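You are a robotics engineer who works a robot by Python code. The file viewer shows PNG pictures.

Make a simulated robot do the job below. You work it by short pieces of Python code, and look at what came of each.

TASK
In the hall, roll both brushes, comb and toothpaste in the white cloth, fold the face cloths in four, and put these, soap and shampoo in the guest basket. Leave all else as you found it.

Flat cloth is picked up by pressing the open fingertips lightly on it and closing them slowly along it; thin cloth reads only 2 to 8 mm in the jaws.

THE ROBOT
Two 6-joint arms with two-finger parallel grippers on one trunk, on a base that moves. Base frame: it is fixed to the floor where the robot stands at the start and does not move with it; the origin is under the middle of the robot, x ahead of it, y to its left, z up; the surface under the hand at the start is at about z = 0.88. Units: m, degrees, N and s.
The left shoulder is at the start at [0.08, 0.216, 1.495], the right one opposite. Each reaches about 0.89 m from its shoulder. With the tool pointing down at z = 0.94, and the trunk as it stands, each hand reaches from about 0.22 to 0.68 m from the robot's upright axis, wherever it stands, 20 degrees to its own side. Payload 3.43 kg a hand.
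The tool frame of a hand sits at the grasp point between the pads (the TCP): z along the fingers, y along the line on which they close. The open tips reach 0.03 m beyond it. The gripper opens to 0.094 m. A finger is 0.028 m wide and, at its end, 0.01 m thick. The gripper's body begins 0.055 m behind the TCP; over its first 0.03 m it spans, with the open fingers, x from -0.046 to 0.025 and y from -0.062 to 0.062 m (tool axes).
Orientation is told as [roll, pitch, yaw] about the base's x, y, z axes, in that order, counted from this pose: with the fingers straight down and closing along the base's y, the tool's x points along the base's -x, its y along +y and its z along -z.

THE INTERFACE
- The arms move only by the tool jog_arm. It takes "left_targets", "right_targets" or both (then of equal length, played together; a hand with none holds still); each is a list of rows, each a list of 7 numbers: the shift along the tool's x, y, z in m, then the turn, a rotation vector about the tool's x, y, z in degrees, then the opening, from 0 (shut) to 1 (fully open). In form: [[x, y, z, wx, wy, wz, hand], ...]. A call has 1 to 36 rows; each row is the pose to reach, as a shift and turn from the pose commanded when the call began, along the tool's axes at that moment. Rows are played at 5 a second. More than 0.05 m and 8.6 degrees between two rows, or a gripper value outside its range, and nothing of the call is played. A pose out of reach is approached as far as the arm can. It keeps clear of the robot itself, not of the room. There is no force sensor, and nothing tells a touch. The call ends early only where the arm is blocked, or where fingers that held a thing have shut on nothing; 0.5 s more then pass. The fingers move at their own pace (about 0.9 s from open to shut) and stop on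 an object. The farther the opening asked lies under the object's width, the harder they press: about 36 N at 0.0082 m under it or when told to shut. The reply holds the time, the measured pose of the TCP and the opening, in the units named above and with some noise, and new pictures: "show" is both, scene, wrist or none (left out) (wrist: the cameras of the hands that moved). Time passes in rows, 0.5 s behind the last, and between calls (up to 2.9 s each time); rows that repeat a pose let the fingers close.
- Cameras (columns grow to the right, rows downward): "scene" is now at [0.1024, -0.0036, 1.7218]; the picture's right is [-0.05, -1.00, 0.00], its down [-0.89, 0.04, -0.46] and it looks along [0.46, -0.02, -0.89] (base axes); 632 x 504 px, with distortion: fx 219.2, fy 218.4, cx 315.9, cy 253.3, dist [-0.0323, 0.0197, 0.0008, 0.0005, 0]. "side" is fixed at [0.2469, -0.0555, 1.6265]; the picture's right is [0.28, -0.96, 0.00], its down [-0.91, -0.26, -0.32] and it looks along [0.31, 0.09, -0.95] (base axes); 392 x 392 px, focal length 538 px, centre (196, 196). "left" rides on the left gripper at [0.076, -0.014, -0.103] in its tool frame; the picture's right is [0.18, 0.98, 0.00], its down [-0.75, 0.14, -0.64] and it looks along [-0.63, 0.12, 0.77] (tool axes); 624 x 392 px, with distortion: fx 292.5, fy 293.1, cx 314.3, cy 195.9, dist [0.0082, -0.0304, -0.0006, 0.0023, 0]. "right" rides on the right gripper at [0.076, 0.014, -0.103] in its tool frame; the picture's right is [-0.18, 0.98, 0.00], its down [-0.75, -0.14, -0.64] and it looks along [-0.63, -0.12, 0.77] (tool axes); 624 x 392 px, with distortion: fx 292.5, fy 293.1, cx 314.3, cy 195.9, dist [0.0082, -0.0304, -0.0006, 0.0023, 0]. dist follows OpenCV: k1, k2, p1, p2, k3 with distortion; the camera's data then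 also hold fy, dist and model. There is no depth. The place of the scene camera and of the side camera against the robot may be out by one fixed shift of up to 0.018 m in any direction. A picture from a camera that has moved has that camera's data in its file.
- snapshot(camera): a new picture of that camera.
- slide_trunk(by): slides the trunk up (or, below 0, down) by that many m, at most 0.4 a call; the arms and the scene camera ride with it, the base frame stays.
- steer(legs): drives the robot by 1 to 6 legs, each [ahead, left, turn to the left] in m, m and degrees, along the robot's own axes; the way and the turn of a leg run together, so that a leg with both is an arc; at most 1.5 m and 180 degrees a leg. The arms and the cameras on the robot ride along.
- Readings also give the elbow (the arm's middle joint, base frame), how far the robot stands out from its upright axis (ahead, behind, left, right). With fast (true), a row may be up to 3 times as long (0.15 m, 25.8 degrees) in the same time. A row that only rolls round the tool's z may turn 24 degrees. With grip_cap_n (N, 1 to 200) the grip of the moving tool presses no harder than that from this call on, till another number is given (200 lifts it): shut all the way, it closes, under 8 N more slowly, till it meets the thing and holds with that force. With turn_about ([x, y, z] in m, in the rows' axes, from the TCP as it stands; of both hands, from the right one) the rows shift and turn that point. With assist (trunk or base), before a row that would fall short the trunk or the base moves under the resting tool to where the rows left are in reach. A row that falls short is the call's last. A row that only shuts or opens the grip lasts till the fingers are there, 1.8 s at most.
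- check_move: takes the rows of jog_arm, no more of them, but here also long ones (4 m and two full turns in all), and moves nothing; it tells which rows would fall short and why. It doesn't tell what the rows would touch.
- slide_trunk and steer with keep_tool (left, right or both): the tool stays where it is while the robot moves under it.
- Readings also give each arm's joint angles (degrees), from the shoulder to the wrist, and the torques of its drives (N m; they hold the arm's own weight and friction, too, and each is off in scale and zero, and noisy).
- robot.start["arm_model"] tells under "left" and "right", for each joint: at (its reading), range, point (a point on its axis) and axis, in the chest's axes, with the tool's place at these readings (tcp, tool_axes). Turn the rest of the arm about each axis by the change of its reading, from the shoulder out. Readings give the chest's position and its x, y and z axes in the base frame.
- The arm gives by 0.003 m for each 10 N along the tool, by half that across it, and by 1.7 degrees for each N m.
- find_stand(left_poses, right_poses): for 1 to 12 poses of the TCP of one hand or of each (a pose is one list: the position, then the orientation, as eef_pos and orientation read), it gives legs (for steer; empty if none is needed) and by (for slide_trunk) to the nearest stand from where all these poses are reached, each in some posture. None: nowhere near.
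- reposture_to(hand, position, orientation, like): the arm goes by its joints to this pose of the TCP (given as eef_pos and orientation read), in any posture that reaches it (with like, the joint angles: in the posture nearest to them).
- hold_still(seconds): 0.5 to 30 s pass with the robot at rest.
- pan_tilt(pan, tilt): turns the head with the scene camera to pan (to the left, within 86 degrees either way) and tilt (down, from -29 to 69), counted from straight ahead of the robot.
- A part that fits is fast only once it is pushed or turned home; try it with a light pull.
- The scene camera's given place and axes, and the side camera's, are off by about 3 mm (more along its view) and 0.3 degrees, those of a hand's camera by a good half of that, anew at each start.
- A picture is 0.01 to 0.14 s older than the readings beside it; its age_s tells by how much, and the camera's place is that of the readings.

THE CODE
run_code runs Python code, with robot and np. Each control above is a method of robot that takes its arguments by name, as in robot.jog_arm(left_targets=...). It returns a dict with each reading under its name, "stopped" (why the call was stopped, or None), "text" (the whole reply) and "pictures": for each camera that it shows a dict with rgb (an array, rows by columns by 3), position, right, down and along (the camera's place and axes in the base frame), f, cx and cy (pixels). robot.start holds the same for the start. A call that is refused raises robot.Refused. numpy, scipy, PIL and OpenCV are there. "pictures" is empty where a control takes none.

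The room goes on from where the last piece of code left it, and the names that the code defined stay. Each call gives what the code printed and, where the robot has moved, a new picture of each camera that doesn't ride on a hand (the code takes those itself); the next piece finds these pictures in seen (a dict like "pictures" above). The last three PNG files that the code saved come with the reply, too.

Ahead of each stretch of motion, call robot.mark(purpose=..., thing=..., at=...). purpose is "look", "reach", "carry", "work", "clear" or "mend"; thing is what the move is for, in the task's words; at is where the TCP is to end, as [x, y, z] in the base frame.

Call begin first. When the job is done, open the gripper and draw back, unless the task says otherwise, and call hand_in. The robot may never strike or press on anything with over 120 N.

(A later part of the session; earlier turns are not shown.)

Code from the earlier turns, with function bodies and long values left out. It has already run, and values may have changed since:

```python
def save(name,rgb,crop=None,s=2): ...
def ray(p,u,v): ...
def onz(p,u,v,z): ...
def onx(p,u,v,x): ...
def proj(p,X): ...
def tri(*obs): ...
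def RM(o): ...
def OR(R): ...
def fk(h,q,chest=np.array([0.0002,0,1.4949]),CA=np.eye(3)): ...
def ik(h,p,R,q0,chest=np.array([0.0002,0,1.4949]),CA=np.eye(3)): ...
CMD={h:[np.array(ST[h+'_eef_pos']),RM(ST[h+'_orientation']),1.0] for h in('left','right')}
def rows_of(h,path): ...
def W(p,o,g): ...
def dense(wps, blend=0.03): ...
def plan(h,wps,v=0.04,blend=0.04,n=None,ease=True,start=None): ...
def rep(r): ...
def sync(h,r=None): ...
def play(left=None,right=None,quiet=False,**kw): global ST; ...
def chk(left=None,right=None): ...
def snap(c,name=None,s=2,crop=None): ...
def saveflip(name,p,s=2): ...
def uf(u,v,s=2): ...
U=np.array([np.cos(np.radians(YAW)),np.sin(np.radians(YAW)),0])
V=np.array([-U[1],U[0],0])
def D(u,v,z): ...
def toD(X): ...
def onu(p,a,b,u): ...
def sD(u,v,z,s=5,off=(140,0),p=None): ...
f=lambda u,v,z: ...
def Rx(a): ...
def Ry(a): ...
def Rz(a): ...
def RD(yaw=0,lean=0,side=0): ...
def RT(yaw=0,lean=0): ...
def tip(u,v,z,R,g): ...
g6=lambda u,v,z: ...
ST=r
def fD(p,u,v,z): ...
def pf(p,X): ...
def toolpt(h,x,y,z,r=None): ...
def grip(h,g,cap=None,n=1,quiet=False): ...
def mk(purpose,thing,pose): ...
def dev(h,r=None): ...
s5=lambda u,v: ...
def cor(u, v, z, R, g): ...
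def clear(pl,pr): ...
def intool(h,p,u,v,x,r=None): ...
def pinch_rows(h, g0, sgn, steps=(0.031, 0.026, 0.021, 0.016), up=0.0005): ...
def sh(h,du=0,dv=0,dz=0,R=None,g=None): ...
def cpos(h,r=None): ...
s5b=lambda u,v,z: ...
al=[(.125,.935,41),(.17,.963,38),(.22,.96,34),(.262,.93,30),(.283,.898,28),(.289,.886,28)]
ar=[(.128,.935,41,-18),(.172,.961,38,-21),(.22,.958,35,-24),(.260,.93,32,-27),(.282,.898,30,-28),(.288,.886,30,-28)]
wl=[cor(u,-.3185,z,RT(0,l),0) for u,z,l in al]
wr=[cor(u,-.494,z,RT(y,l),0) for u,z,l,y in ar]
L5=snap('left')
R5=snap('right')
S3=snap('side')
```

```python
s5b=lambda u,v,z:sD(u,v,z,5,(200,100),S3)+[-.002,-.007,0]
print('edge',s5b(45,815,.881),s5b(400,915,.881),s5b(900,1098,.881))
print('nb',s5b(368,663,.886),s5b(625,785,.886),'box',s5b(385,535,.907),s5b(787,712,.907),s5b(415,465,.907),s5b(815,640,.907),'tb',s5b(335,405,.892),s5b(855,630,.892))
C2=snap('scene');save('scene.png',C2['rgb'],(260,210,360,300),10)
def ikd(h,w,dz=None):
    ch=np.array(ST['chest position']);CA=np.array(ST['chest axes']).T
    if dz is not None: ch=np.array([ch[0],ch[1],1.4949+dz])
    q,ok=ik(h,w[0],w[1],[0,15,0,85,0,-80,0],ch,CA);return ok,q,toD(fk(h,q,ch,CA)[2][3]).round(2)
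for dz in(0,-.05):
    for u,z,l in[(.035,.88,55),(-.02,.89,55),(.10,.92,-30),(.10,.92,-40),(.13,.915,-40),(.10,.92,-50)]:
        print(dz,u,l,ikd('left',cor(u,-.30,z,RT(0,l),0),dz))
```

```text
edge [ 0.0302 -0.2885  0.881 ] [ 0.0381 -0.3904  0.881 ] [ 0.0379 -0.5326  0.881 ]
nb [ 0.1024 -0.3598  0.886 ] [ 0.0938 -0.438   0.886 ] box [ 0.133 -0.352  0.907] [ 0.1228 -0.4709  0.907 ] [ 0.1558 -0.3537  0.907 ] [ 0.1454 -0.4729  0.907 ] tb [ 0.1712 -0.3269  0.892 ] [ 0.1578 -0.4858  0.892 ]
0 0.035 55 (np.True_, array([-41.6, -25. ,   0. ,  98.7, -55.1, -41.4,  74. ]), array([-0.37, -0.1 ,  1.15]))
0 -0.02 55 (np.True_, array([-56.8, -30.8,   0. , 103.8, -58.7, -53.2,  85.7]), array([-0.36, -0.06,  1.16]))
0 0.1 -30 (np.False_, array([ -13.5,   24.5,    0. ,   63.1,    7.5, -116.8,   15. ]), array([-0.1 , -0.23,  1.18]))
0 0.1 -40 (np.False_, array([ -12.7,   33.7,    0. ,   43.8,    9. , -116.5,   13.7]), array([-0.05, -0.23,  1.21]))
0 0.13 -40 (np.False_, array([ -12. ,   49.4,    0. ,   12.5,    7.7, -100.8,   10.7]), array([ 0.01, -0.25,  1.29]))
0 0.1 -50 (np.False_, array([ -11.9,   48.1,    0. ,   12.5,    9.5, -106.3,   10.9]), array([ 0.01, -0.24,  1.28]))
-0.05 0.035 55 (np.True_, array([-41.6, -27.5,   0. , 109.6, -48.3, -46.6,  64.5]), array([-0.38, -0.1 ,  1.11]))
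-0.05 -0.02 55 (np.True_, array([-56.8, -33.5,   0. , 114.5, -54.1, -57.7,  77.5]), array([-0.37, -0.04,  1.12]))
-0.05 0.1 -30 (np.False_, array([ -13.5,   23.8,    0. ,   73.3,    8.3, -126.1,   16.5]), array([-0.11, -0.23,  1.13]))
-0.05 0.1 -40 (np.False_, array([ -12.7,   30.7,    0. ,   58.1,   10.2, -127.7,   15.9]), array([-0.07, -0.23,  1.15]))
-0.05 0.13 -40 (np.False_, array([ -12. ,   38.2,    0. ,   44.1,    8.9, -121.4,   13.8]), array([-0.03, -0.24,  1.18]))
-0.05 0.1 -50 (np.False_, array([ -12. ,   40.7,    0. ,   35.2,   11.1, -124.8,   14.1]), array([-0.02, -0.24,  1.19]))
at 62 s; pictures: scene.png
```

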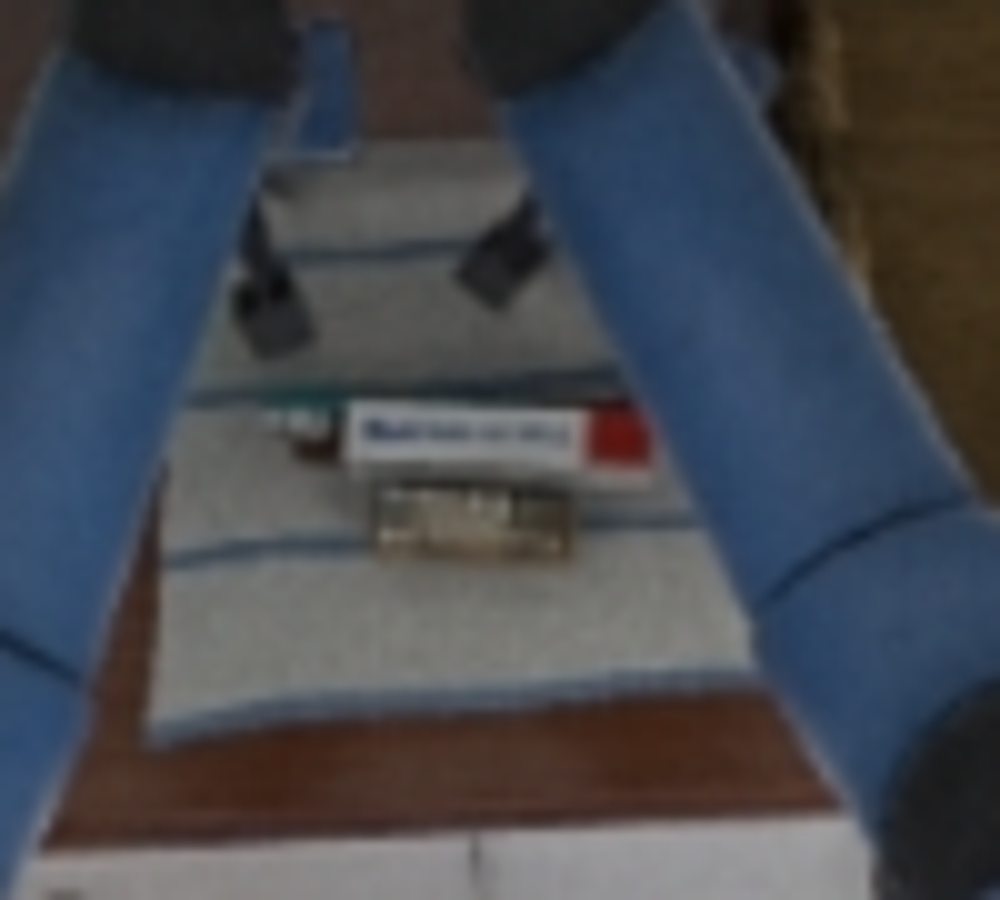

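```python
mk('clear','white cloth',sh('left',0,.012,.06))
def rel_rows(h,g,sgn,n=2,**d):
    p,R,_=sh(h,**d);return plan(h,[(p+R[:,1]*sgn*g/2*0.8,R,g/.094)],n=n)
play(left=rel_rows('left',.034,1,3),right=rel_rows('right',.034,-1,3),quiet=True)
def trunk(by,**kw):
    global ST
    z0=ST['chest position'][2];r=robot.slide_trunk(by=by,**kw);ST=r;dz=r['chest position'][2]-z0
    for h in CMD:
        if kw.get('keep_tool') not in(h,'both'): CMD[h][0]=CMD[h][0]+[0,0,dz]
    rep(r);print(dev('left'),dev('right'))
trunk(0.06)
RN=RT(0,58)
tl=cor(.040,-.303,.90,RN,.044);tr=cor(.050,-.503,.90,RN,.044)
pl=plan('left',[cor(.10,-.303,.945,RT(0,48),.044),cor(.045,-.303,.925,RN,.044),tl],n=10)
pr=plan('right',[cor(.11,-.497,.945,RT(-8,48),.044),cor(.055,-.502,.925,RN,.044),tr],n=10)
chk(left=pl+plan('left',[cor(-.015,-.30,.90,RN,.044)],start=tl),right=pr+plan('right',[cor(-.015,-.47,.90,RN,.044)],start=tr))
```

```text
left [0.6543, -0.0713, 0.9783] [-0.1, -28.0, -4.3] w 0.0335 q [-14.5, 21.4, 0.0, 71.5, -7.2, -65.8, 15.7] tq [-0.67, 15.36, 0.65, 10.27, -0.21, 0.54, 0.02]
right [0.6312, -0.2697, 0.9778] [0.2, -30.0, -32.5] w 0.0339 q [-18.7, 22.8, 0.0, 68.6, -22.5, -71.2, 50.4] tq [-0.04, 21.31, -0.3, 5.56, -0.35, 0.07, -0.18]
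t 64.4 stopped None chest [0.0029, -0.1178, 1.5044]
(array([-0.3277,  0.2576, -0.261 ]), array([-0.1,  0. , -0. ])) (array([-0.2859,  0.4421, -0.6808]), array([ 0.1, -0.1, -0.1]))
12 rows; right hand would fall short: row 12 (row 12: the arm would meet the robot's body; short by 0.005 m and 0.0 degrees; no clear posture reaches the last pose from here; it does with the base 0.0 m ahead and 0.1 to the left; it does with the tool turned by [-5.0, 11.0, -9.0] degrees about the base axes; with assist the robot looks for a place from which the rows are in reach)
at 64 s; pictures: scene, side
```

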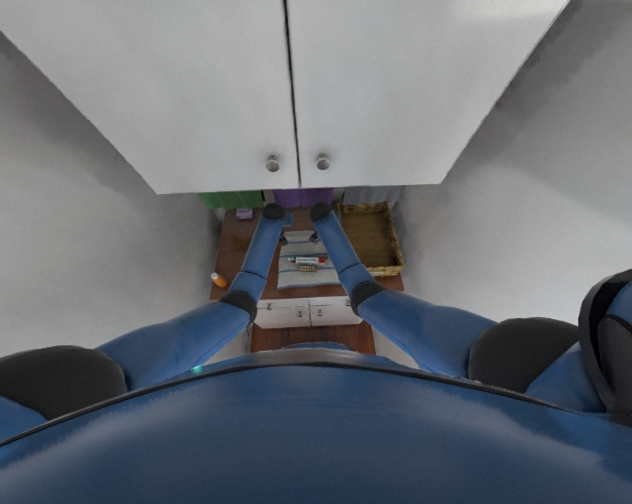

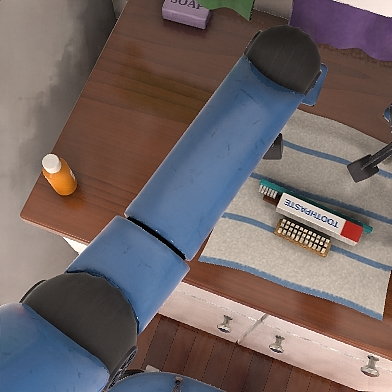

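```python
mk('reach','white cloth',tl)
play(left=pl,right=pr);print(dev('left'),dev('right'))
L5=snap('left');saveflip('l.png',L5);R5=snap('right');saveflip('r.png',R5)
S3=snap('side');save('side.png',S3['rgb'],(180,90,392,340),4)
```

```text
left [0.3901, -0.0499, 0.9279] [0.3, -58.0, -4.5] w 0.0445 q [-43.2, -25.0, 0.0, 98.9, -59.9, -42.2, 78.2] tq [-0.13, 0.84, 0.62, 9.23, -0.78, 0.35, 0.0]
right [0.3849, -0.2496, 0.9275] [0.3, -58.0, -4.5] w 0.0421 q [-39.2, -24.7, 0.0, 98.7, -58.7, -38.9, 75.5] tq [-0.12, 2.15, -0.24, 5.0, -0.54, -0.02, -0.14]
t 66.8 stopped None chest [0.003, -0.1178, 1.5044]
(array([-0.0889, -0.112 ,  0.1297]), array([ 0.2, -0. ,  0.1])) (array([-0.301 ,  0.3602, -0.2703]), array([ 0.2, -0. ,  0.1]))
at 67 s; pictures: scene, side, l.png, r.png, side.png
```

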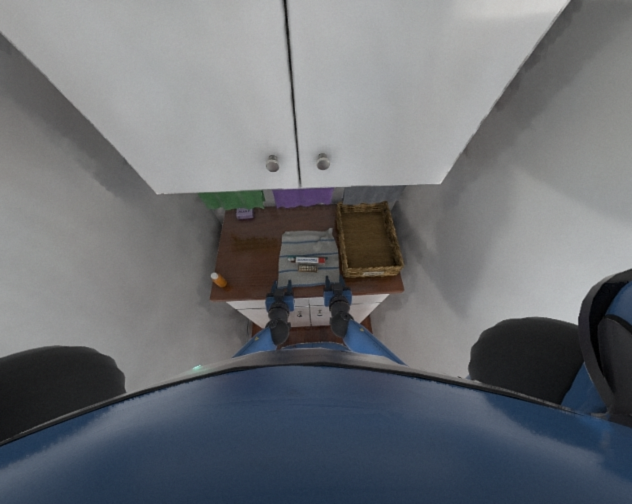

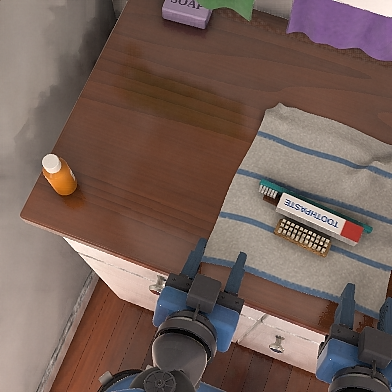

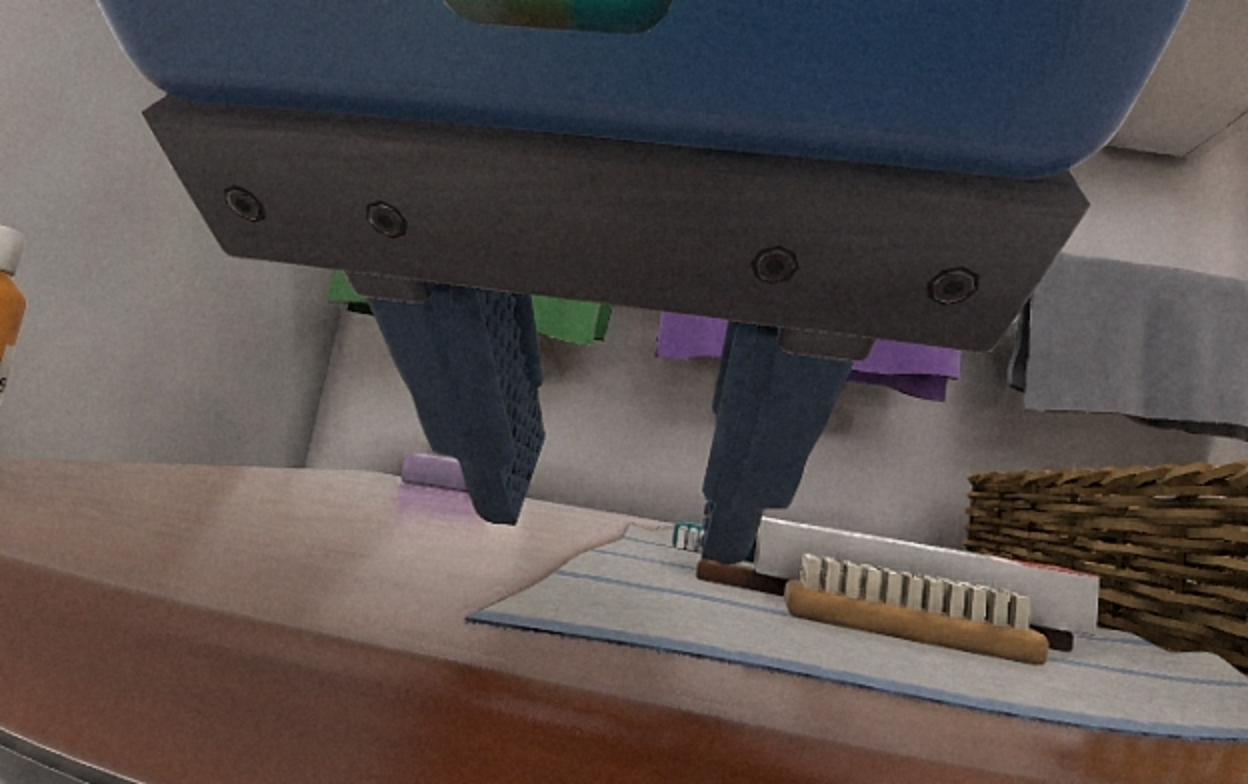

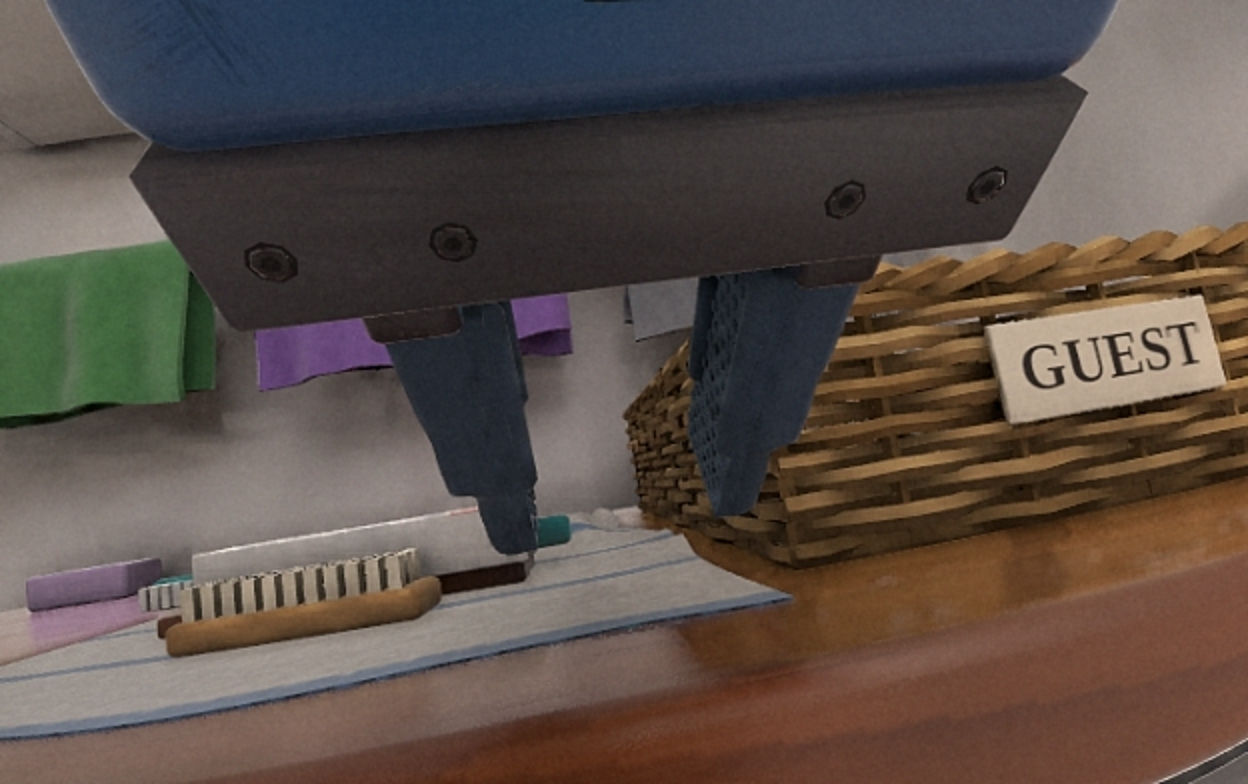

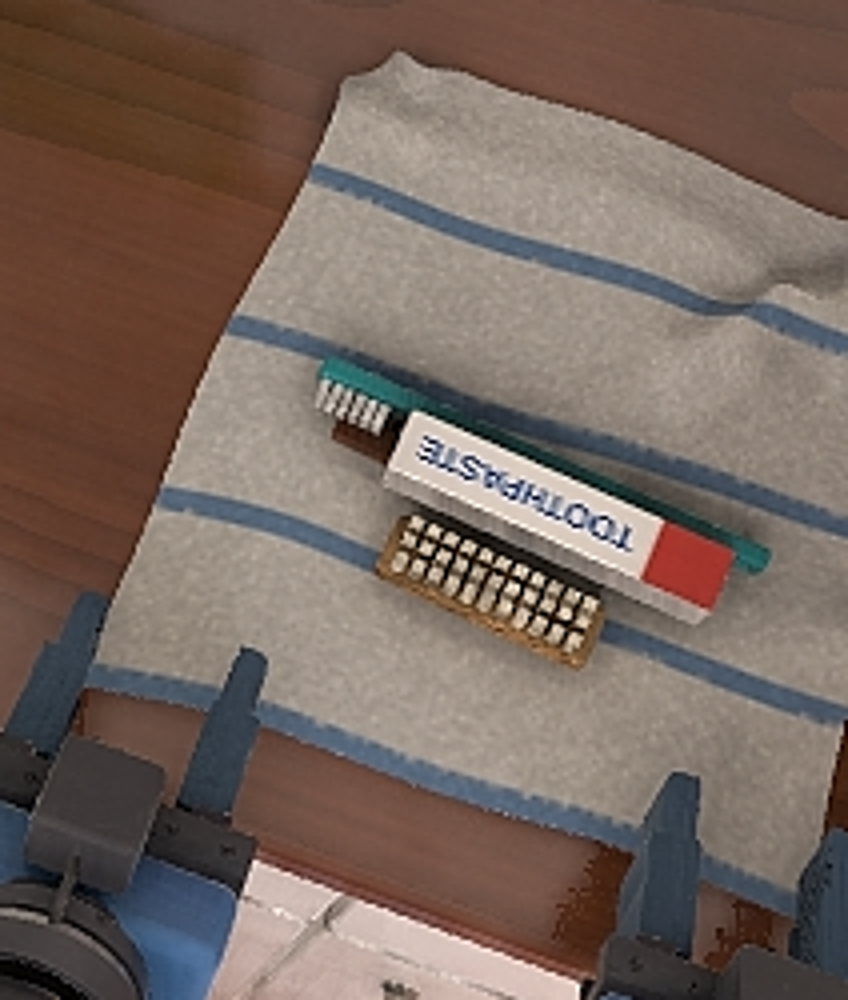

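```python
Lf,Rf=L5,R5
def SC(p):
    q=dict(p);q['position']=p['position']-0.007*V-0.002*U;return q
def sp(p,u,v,s,off): return (SC(p),off[0]+(u+.5)/s-.5,off[1]+(v+.5)/s-.5)
for a in [((L5,*uf(467,620)),sp(S3,85,686,4,(180,90))),((R5,*uf(792,600)),sp(S3,797,915,4,(180,90)))]:
    X,e=tri(*a);print(toD(X),e)
print([toD(onz(*sp(S3,u,v,4,(180,90)),.881)) for u,v in[(265,728),(640,850),(343,80),(400,52),(640,133),(845,220)]])
for nm,a,b in[('purpleR front',(960,379),(570,330)),('purpleR back',(946,400),(572,353)),('purpleL front',(656,357),(260,390)),('greenR front',(591,344),(181,401)),('greenR back',(604,338),(215,388)),('greyL front',(1026,409),(636,341))]:
    X,e=tri((Lf,*uf(*a)),(Rf,*uf(*b)));print(nm,toD(X),e)
```

```text
[ 0.0286 -0.2767  0.8787] [0.0008, 0.0008]
[ 0.038  -0.5336  0.8816] [0.0023, 0.0023]
[array([ 0.0363, -0.3417,  0.881 ]), array([ 0.0412, -0.4756,  0.881 ]), array([ 0.2866, -0.2889,  0.881 ]), array([ 0.3059, -0.3059,  0.881 ]), array([ 0.3047, -0.4027,  0.881 ]), array([ 0.2964, -0.4851,  0.881 ])]
purpleR front [ 0.3347 -0.5107  1.0213] [0.003, 0.003]
purpleR back [ 0.3552 -0.5106  1.0082] [0.0027, 0.0027]
purpleL front [ 0.3346 -0.2895  1.0075] [0.0032, 0.0032]
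greenR front [ 0.3316 -0.2386  1.0085] [0.0015, 0.0015]
greenR back [ 0.3682 -0.242   1.0226] [0.0016, 0.0016]
greyL front [ 0.3382 -0.5594  1.0068] [0.0031, 0.0031]
at 67 s; pictures: none, as the robot has not moved
```

```python
zc=.8785
tl=cor(.044,-.307,zc,RN,.044);tr=cor(.051,-.503,zc,RN,.044)
mk('reach','white cloth',tl)
play(left=plan('left',[cor(.044,-.307,.886,RN,.044),tl],n=4),right=plan('right',[cor(.051,-.503,.886,RN,.044),tr],n=4),quiet=True);print(dev('left'),dev('right'))
if min(dev('left')[0][2],dev('right')[0][2])>0.6:
    mk('work','white cloth',cor(.044,-.326,zc,RN,0))
    st=(.038,.033,.028,.023,.018,.014)
    play(left=pinch_rows('left',.044,-1,st,0),right=pinch_rows('right',.044,1,st,0),grip_cap_n=25);print(dev('left'),dev('right'))
L5=snap('left');saveflip('l.png',L5);R5=snap('right');saveflip('r.png',R5)
```

```text
(array([-0.7524, -0.4742,  1.3297]), array([ 0.1, -0.3,  0.1])) (array([-0.0271,  0.7568,  2.4297]), array([ 0.1, -0.3,  0.1]))
left [0.3912, -0.0731, 0.9077] [-0.1, -58.2, -3.9] w 0.002 q [-47.5, -20.9, 0.0, 92.2, -63.3, -44.6, 84.9] tq [-1.22, 0.6, 0.51, 7.38, -0.3, 0.29, 0.06]
right [0.387, -0.2302, 0.9087] [0.4, -58.6, -4.6] w 0.002 q [-43.7, -21.4, 0.0, 92.5, -63.5, -41.2, 83.3] tq [-0.32, 1.14, -0.35, 3.13, 0.0, 0.07, -0.14]
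t 70.9 stopped None chest [0.0013, -0.1178, 1.5044]
(array([-1.2524, -0.1643,  1.4297]), array([-0.1, -0.2,  0.3])) (array([-0.6615,  0.863 ,  2.4297]), array([ 0.2, -0.6,  0. ]))
at 71 s; pictures: scene, side, l.png, r.png
```

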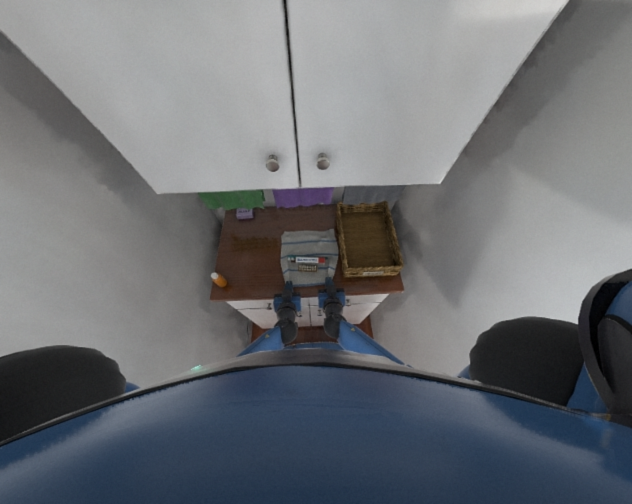

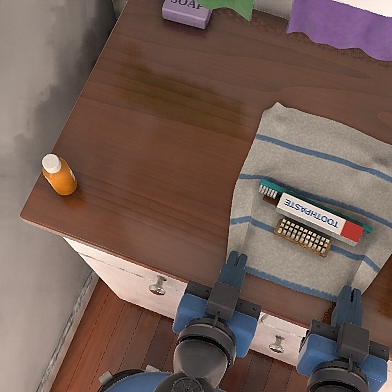

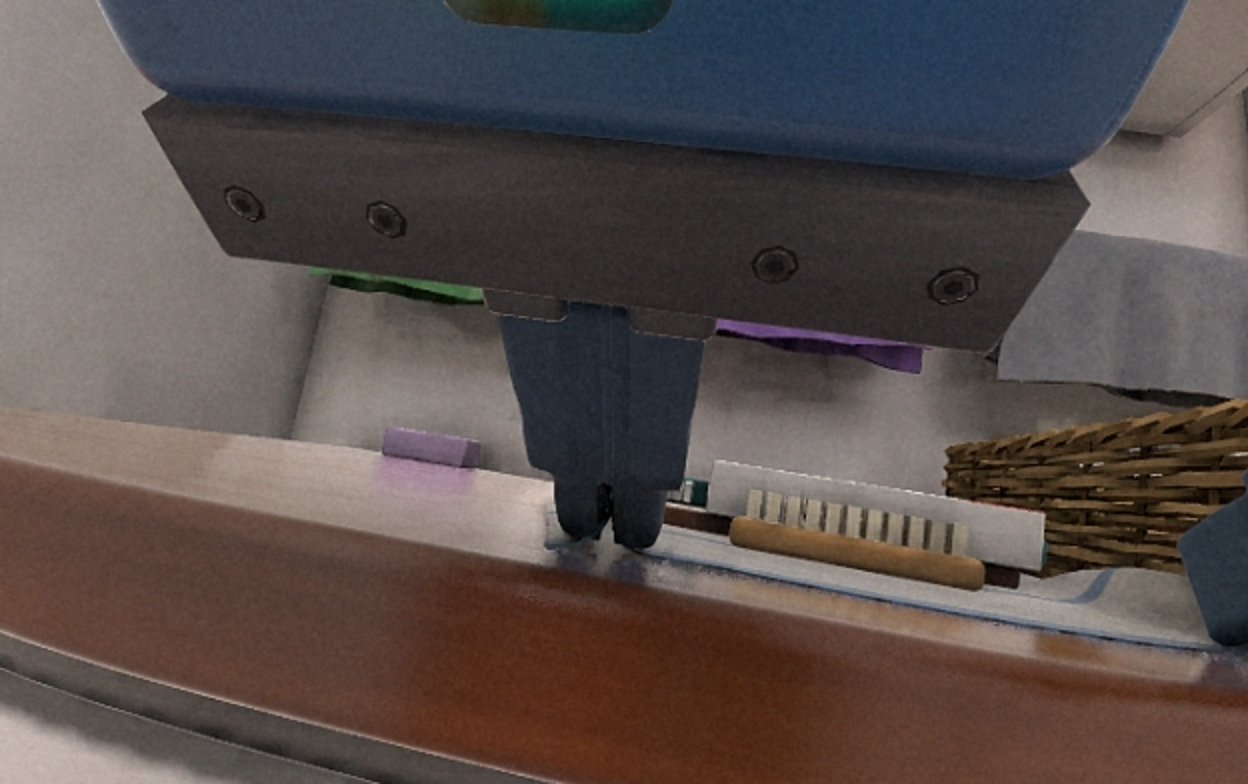

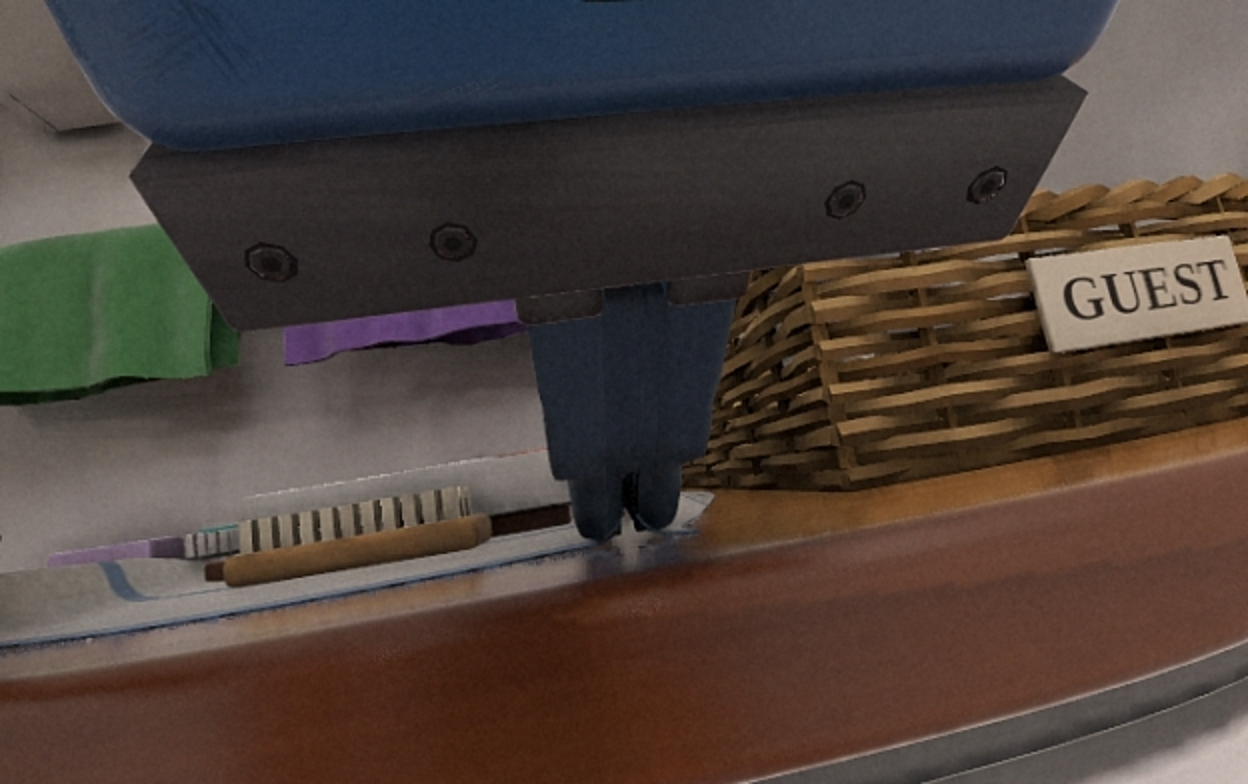

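```python
def hold(u,v,z,R,g): return (D(u,v,z)-0.03*R[:,2]-0.014*R[:,0],R,g/0.094)
print(cpos('left'),cpos('right'))
vl,vr=-.311,-.469
def arc(v,u0):
    w=[hold(u0-.004,v-.015 if False else v,.885,RT(0,55),0)]
    return w
wl=[hold(.040,-.325,.884,RN,0),hold(-.011,vl,.886,RT(0,52),0)];wr=[hold(.047,-.483,.884,RN,0),hold(-.010,vr,.886,RT(0,52),0)]
pl=plan('left',wl,n=6,blend=.01);pr=plan('right',wr,n=6,blend=.01)
A=[(.040-.051*np.cos(np.radians(a)),.882+.051*np.sin(np.radians(a)),58-a*84/90) for a in(25,45,65,90)]
wl2=[hold(u,vl,z,RT(0,l),0) for u,z,l in A];wr2=[hold(u,vr,z,RT(0,l),0) for u,z,l in A]
pl2=plan('left',wl2,start=pl[-1],n=12);pr2=plan('right',wr2,start=pr[-1],n=12)
e=[hold(.11,vl,.927,RT(0,-26),0)],[hold(.11,vr,.927,RT(0,-26),0)]
chk(left=pl+pl2+plan('left',e[0],start=pl2[-1],n=6),right=pr+pr2+plan('right',e[1],start=pr2[-1],n=6))
```

```text
[ 0.044  -0.326   0.8785] [ 0.051  -0.484   0.8785]
24 rows; left hand would fall short: row 18, 19 (row 18: joint 5 at its end (1 is at the shoulder); short by 0.003 m and 3.0 degrees; another posture of the arm reaches the last pose; with assist the robot looks for a place from which the rows are in reach)
at 71 s; pictures: scene, side
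```

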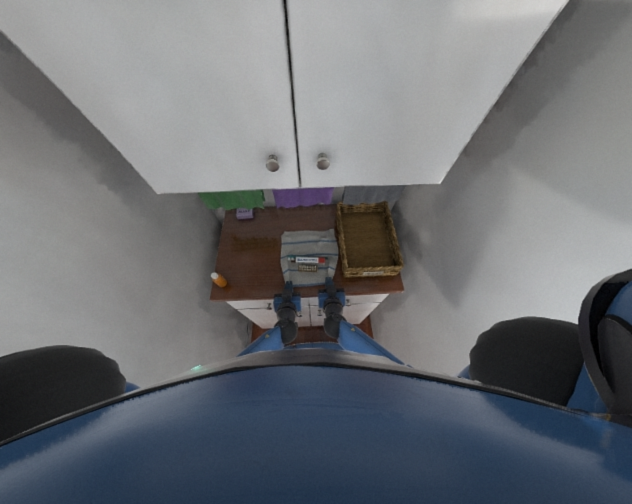

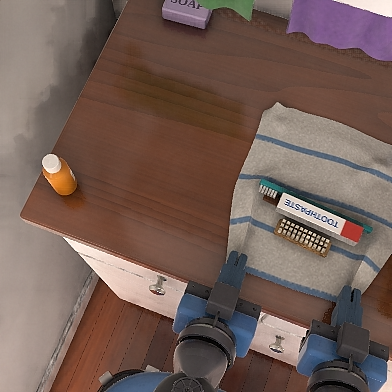

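```python
A=[(.040-.051*np.cos(np.radians(a)),.882+.051*np.sin(np.radians(a)),l) for a,l in((25,35),(45,17),(65,0),(90,-17))]+[(.07,.931,-22),(.102,.927,-25)]
wl2=[hold(u,vl,z,RT(0,l),0) for u,z,l in A];wr2=[hold(u,vr,z,RT(0,l),0) for u,z,l in A]
pl2=plan('left',wl2,start=pl[-1],n=18);pr2=plan('right',wr2,start=pr[-1],n=18)
chk(left=pl+pl2,right=pr+pr2)
mk('work','white cloth',wl2[-1])
play(left=pl+pl2,right=pr+pr2);print(dev('left'),dev('right'))
L5=snap('left');saveflip('l.png',L5);R5=snap('right');saveflip('r.png',R5)
S3=snap('side');save('side.png',S3['rgb'],(180,90,392,340),4)
```

```text
24 rows; every row is in reach
left [0.4941, -0.065, 0.9489] [0.1, 24.9, -4.3] w 0.002 q [-14.5, 26.7, 0.0, 58.6, 6.3, -109.5, 15.2] tq [-0.97, 15.78, 0.65, 8.82, 0.02, -0.47, 0.05]
right [0.4824, -0.223, 0.9488] [-0.2, 25.1, -4.2] w 0.002 q [-16.5, 27.9, 0.0, 56.6, 7.1, -108.6, 17.3] tq [0.28, 22.43, -0.39, 4.19, 0.08, -0.51, -0.16]
t 76.2 stopped None chest [0.0018, -0.1176, 1.5044]
(array([-0.6389,  0.6282,  0.6274]), array([ 0.1, -0.1, -0. ])) (array([-0.4593,  0.1957,  0.5274]), array([-0.2,  0.1,  0.2]))
at 76 s; pictures: scene, side, l.png, r.png, side.png
```

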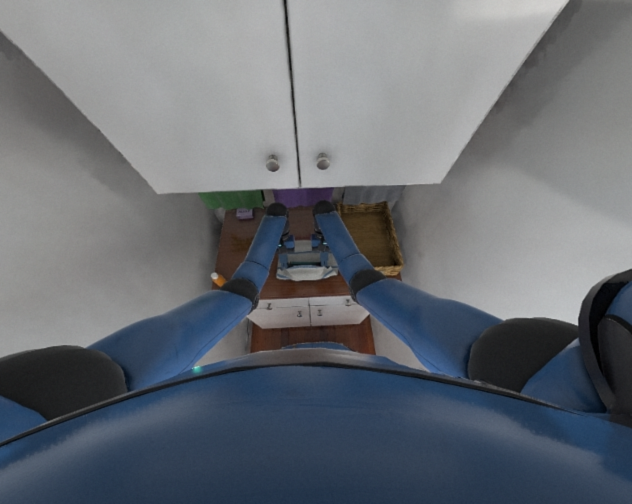

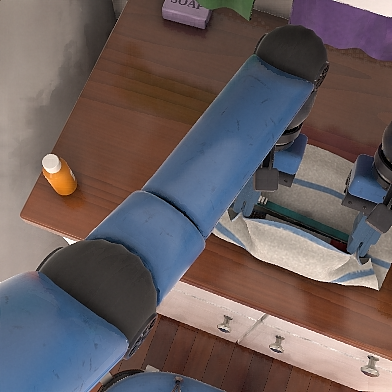

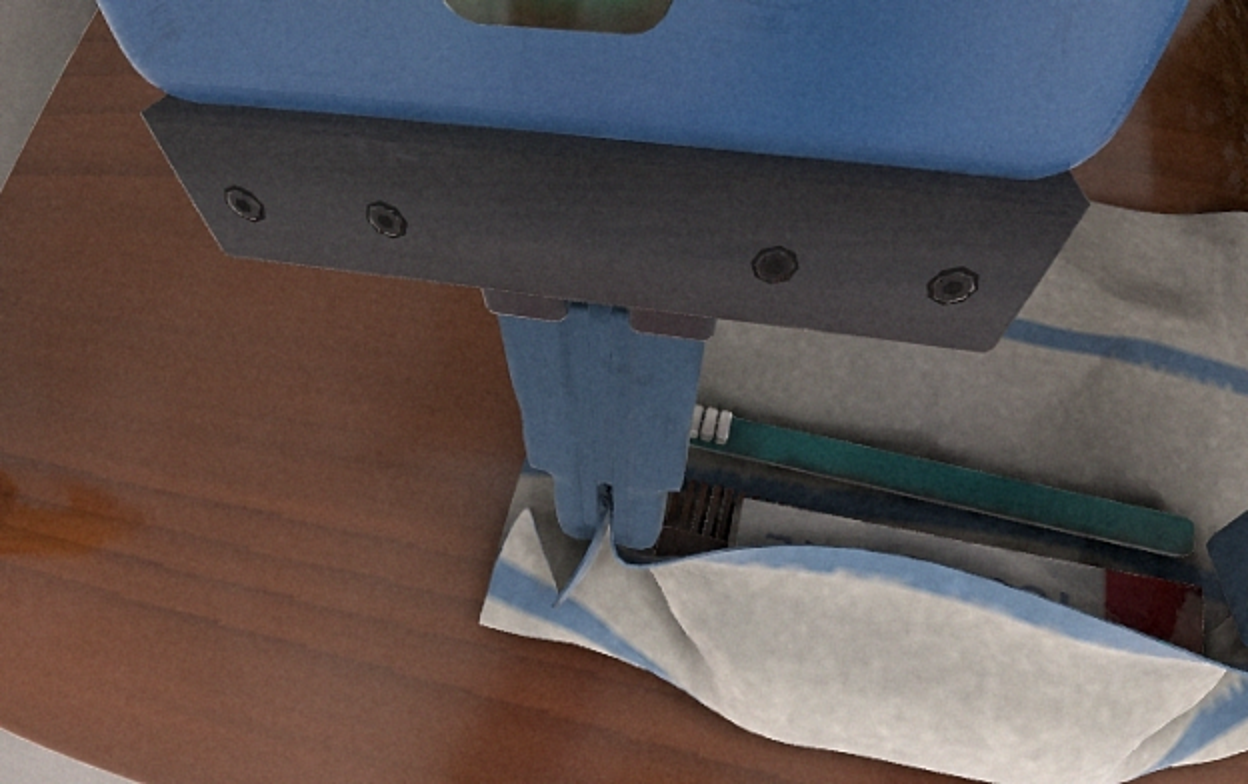

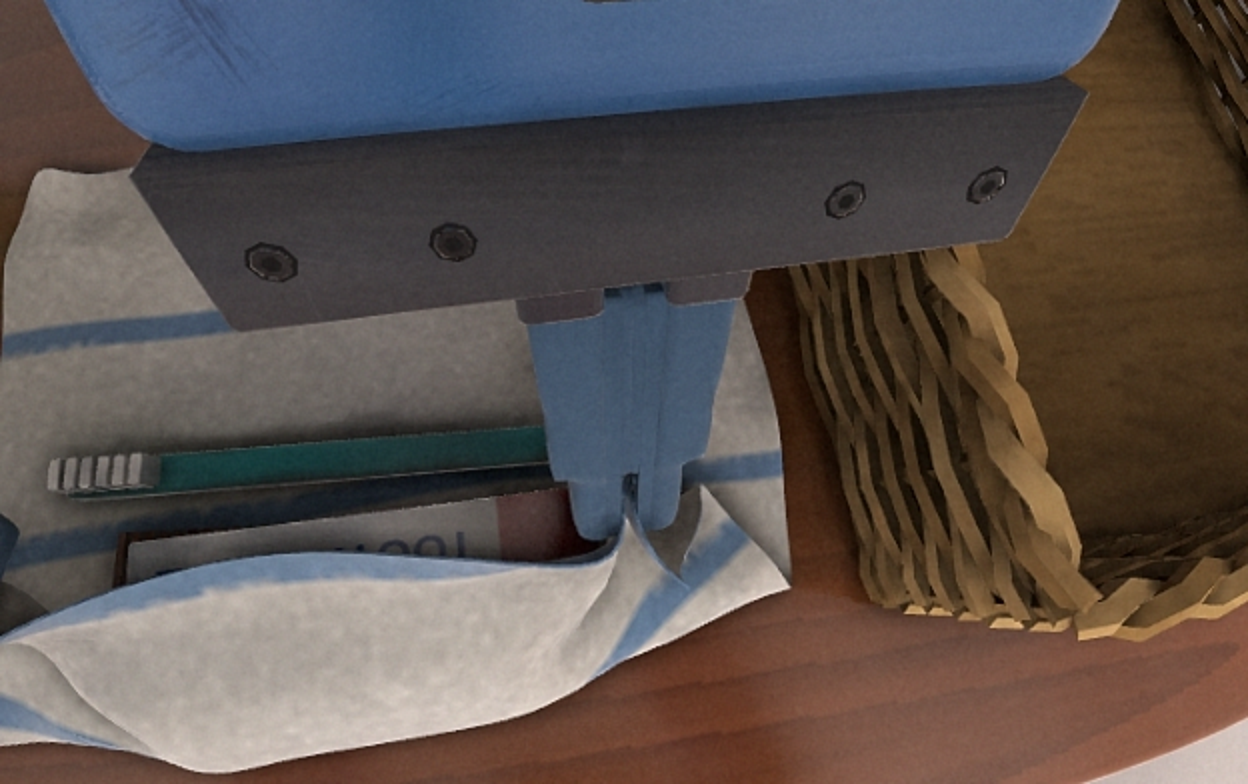

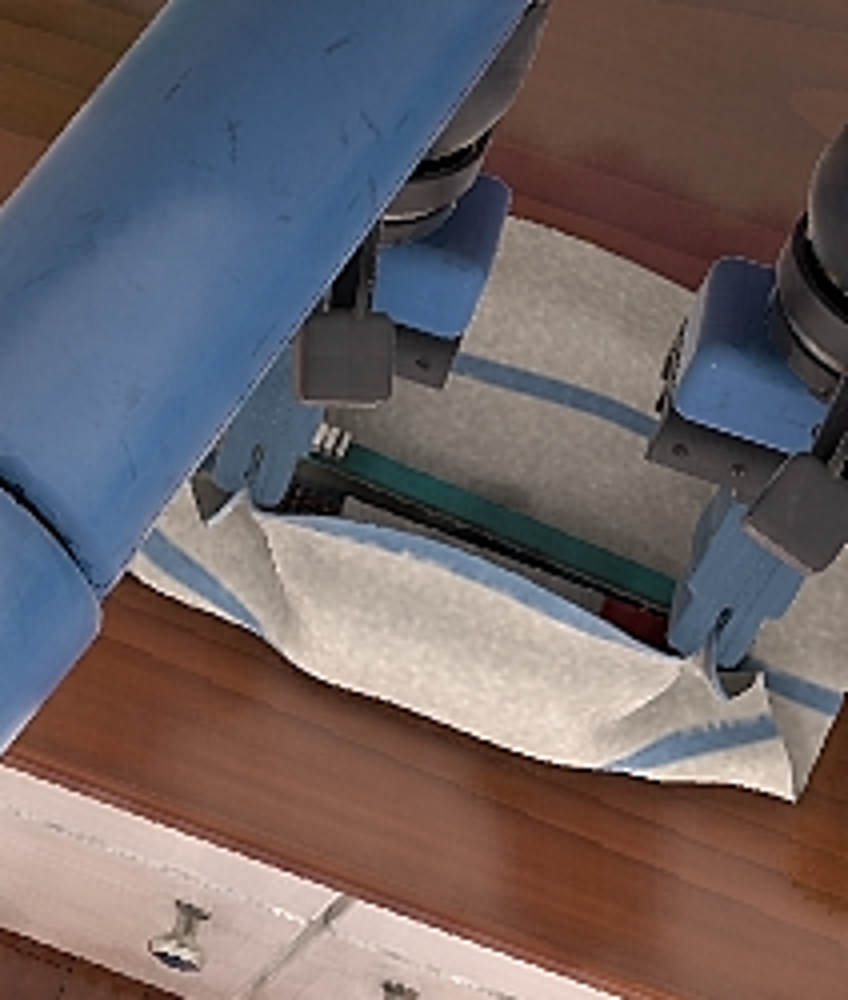

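```python
print('tb far',fD(L5,730,418,.893),fD(L5,1190,520,.893),fD(R5,50,458,.893),fD(R5,545,425,.893))
print('box far top',toD(tri((L5,*uf(743,500)),(R5,*uf(130,542)))[0]),toD(tri((L5,*uf(1106,570)),(R5,*uf(496,498)))[0]))
print('comb',fD(R5,120,535,.887),fD(L5,685,485,.887))
s4=lambda u,v,z:toD(onz(*sp(S3,u,v,4,(180,90)),z))
print('fold',s4(320,678,.897),s4(580,768,.897),fD(L5,780,745,.897),fD(R5,215,772,.897),fD(R5,530,713,.897))
print('ends',fD(L5,480,625,.887),fD(R5,790,587,.887),toD(tri((R5,*uf(790,587)),sp(S3,795,800,4,(180,90)))[0]))
print('far edge',fD(R5,42,170,.885),fD(L5,1180,210,.881),'stripe3',fD(R5,100,330,.881),fD(L5,1100,342,.881),'stripe2',fD(R5,300,500,.881),fD(R5,775,467,.881))
for z in(.915,.925,.935):print(z,fD(L5,900,552,z),fD(R5,300,550,z),s4(480,560,z))
```

```text
tb far [ 0.1443 -0.339   0.893 ] [ 0.1341 -0.474   0.893 ] [ 0.1511 -0.3082  0.893 ] [ 0.1397 -0.4524  0.893 ]
box far top [ 0.1196 -0.3438  0.9102] [ 0.1164 -0.4369  0.9108]
comb [ 0.1265 -0.3252  0.887 ] [ 0.1222 -0.3281  0.887 ]
fold [ 0.056  -0.3535  0.897 ] [ 0.0573 -0.446   0.897 ] [ 0.0575 -0.3622  0.897 ] [ 0.0609 -0.3569  0.897 ] [ 0.0607 -0.4381  0.897 ]
ends [ 0.0708 -0.2728  0.887 ] [ 0.0788 -0.5208  0.887 ] [ 0.0775 -0.523   0.878 ]
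far edge [ 0.2581 -0.2897  0.885 ] [ 0.2463 -0.4896  0.881 ] stripe3 [ 0.1955 -0.3119  0.881 ] [ 0.1911 -0.4578  0.881 ] stripe2 [ 0.1298 -0.3741  0.881 ] [ 0.1165 -0.5271  0.881 ]
0.915 [ 0.111  -0.3836  0.915 ] [ 0.1122 -0.3878  0.915 ] [ 0.1096 -0.3913  0.915 ]
0.925 [ 0.1103 -0.3799  0.925 ] [ 0.1115 -0.392   0.925 ] [ 0.1064 -0.3904  0.925 ]
0.935 [ 0.1097 -0.3762  0.935 ] [ 0.1108 -0.3961  0.935 ] [ 0.1031 -0.3895  0.935 ]
at 76 s; pictures: none, as the robot has not moved
```

```python
wl=[hold(.125,vl,.925,RT(0,-27),0),hold(.143,vl,.921,RT(0,-28),0)];wr=[hold(.123,vr,.925,RT(0,-27),0),hold(.140,vr,.921,RT(0,-28),0)]
pl=plan('left',wl,n=6);pr=plan('right',wr,n=6);chk(left=pl,right=pr)
mk('work','white cloth',wl[-1])
play(left=pl,right=pr);print(dev('left'),dev('right'))
L5=snap('left');saveflip('l.png',L5);R5=snap('right');saveflip('r.png',R5)
S3=snap('side');save('side.png',S3['rgb'],(180,90,392,340),4)
```

```text
6 rows; every row is in reach
left [0.5362, -0.0684, 0.9407] [0.3, 27.8, -4.2] w 0.002 q [-13.3, 42.2, 0.0, 28.8, 5.9, -98.1, 12.6] tq [-0.1, 18.96, 0.57, 7.71, 0.02, -0.39, 0.01]
right [0.5214, -0.2257, 0.9412] [-0.1, 27.7, -4.1] w 0.002 q [-15.1, 42.4, 0.0, 28.5, 6.9, -97.8, 14.3] tq [0.05, 25.6, -0.32, 4.08, -0.02, -0.54, -0.12]
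t 77.9 stopped None chest [0.003, -0.1177, 1.5044]
(array([-0.481 ,  0.3944, -0.2158]), array([ 0.2, -0.2, -0. ])) (array([-0.4452,  0.4275,  0.2842]), array([-0.1, -0.3,  0.2]))
at 78 s; pictures: scene, side, l.png, r.png, side.png
```

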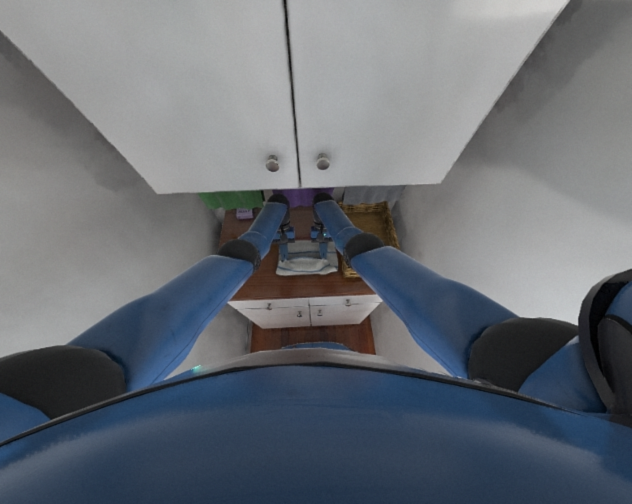

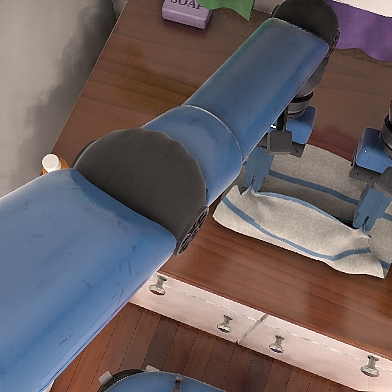

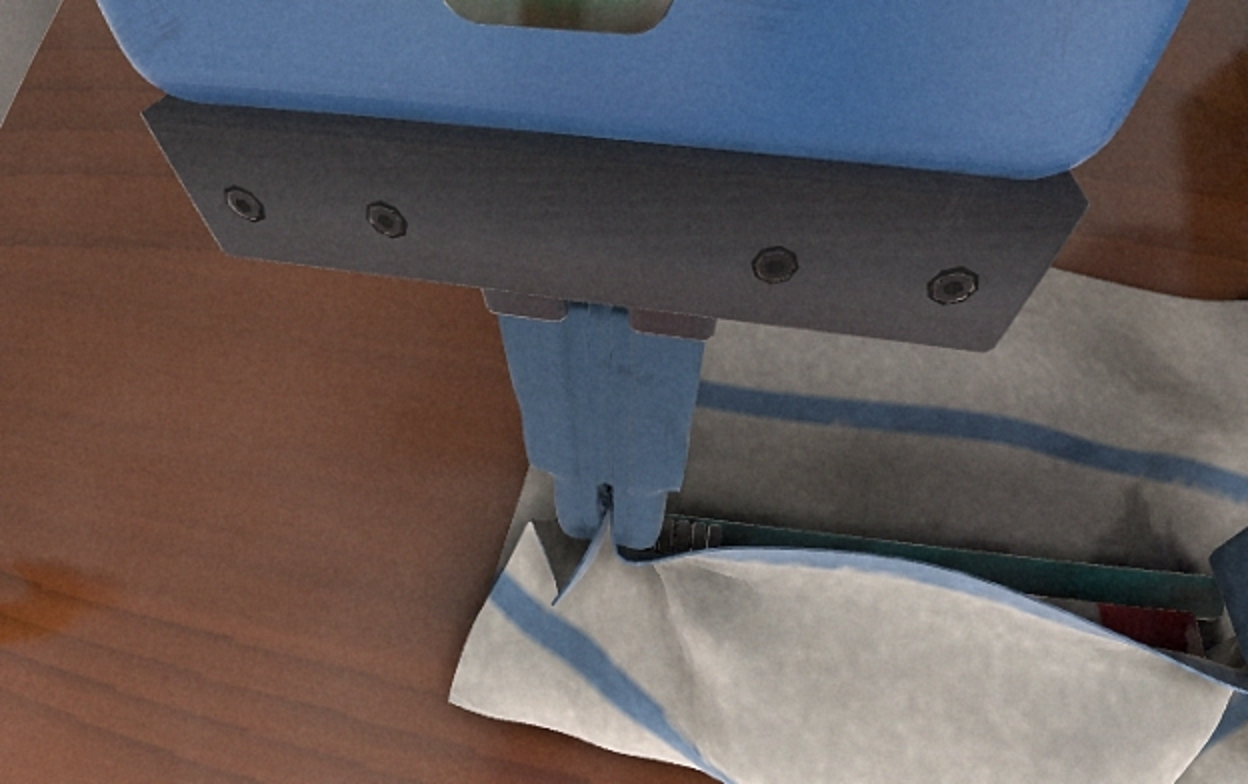

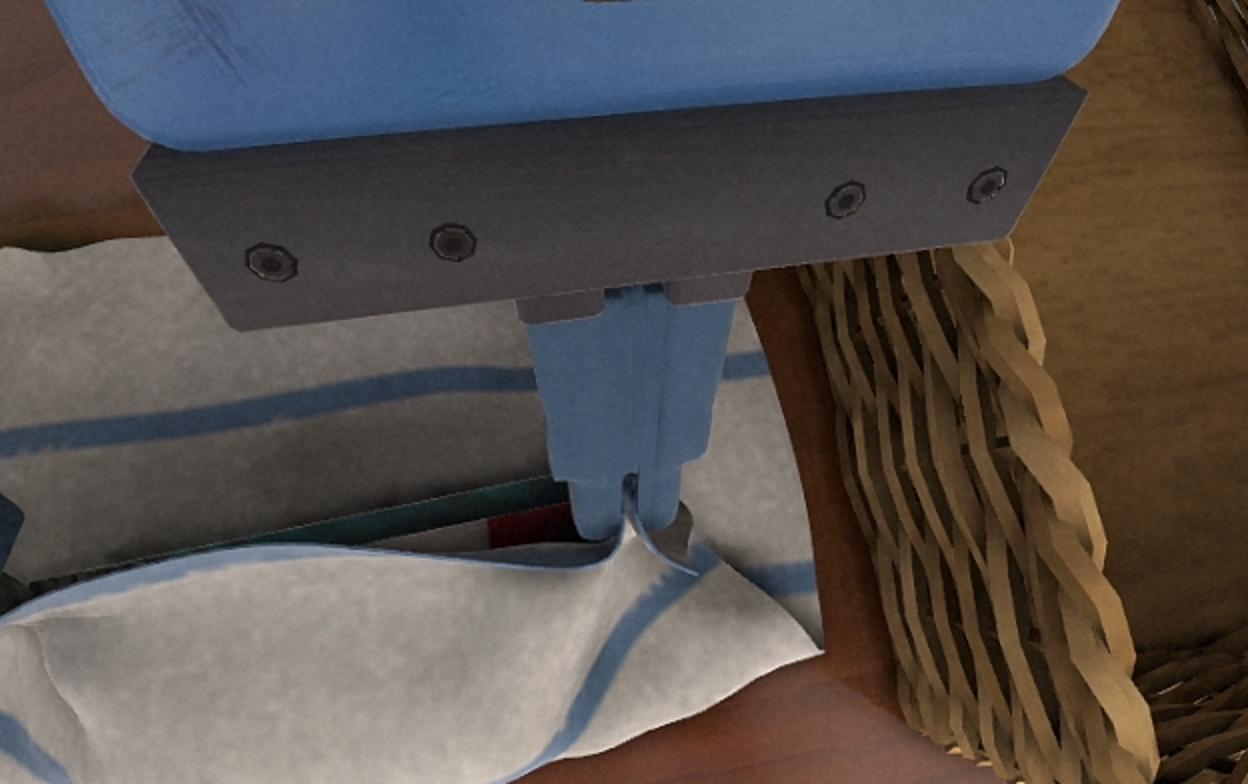

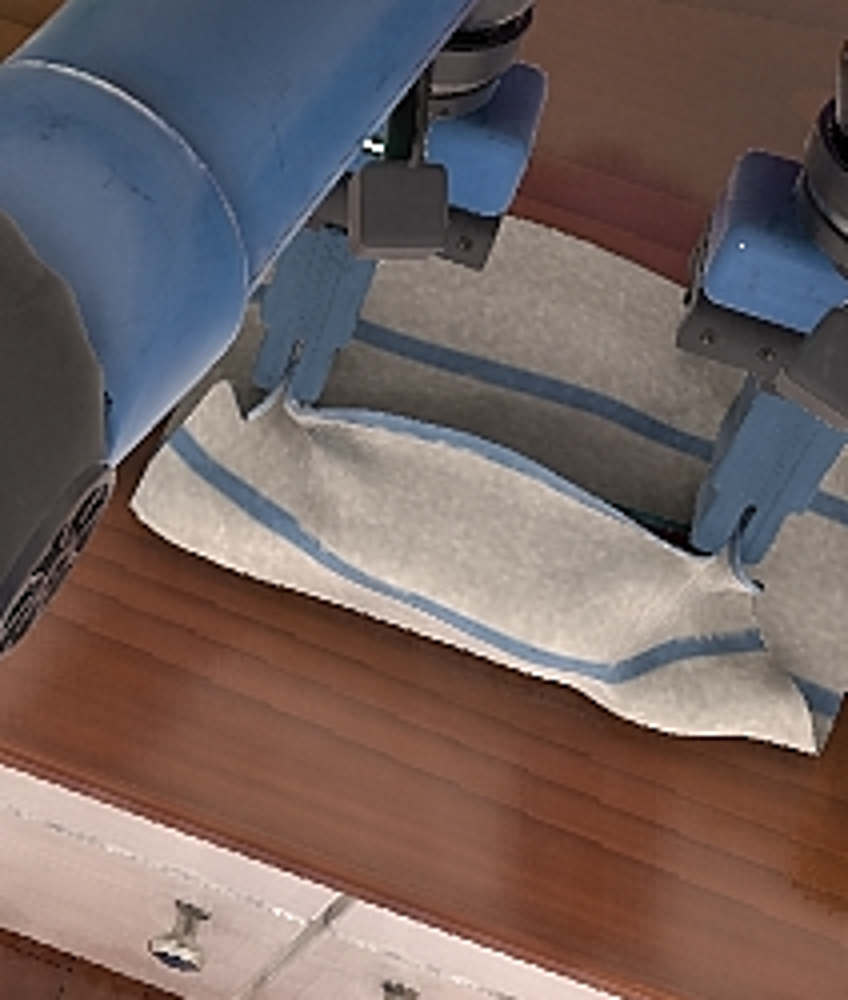

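```python
print('tb far',fD(L5,670,513,.893),fD(L5,1210,573,.893),fD(R5,250,538,.893),fD(R5,550,476,.893))
print('box far top',toD(tri((L5,*uf(1100,604)),(R5,*uf(486,519)))[0]))
print('fold',s4(300,592,.89),s4(570,683,.89),s4(133,505,.888),s4(817,752,.885))
for z in(.915,.925,.935):print(z,fD(L5,870,550,z),fD(R5,300,543,z),s4(480,437,z))
print('far edge',s4(520,220,.881),s4(690,283,.881))
```

```text
tb far [ 0.1523 -0.3248  0.893 ] [ 0.1592 -0.4725  0.893 ] [ 0.1552 -0.3683  0.893 ] [ 0.1594 -0.4518  0.893 ]
box far top [ 0.1484 -0.4337  0.9057]
fold [ 0.0845 -0.3375  0.89  ] [ 0.0863 -0.4357  0.89  ] [ 0.0946 -0.2715  0.888 ] [ 0.0941 -0.5232  0.885 ]
0.915 [ 0.1512 -0.3739  0.915 ] [ 0.1509 -0.3906  0.915 ] [ 0.1522 -0.3784  0.915 ]
0.925 [ 0.1511 -0.3707  0.925 ] [ 0.1506 -0.3947  0.925 ] [ 0.1483 -0.3777  0.925 ]
0.935 [ 0.151  -0.3675  0.935 ] [ 0.1502 -0.3989  0.935 ] [ 0.1444 -0.3769  0.935 ]
far edge [ 0.2536 -0.3699  0.881 ] [ 0.251  -0.4369  0.881 ]
at 78 s; pictures: none, as the robot has not moved
```

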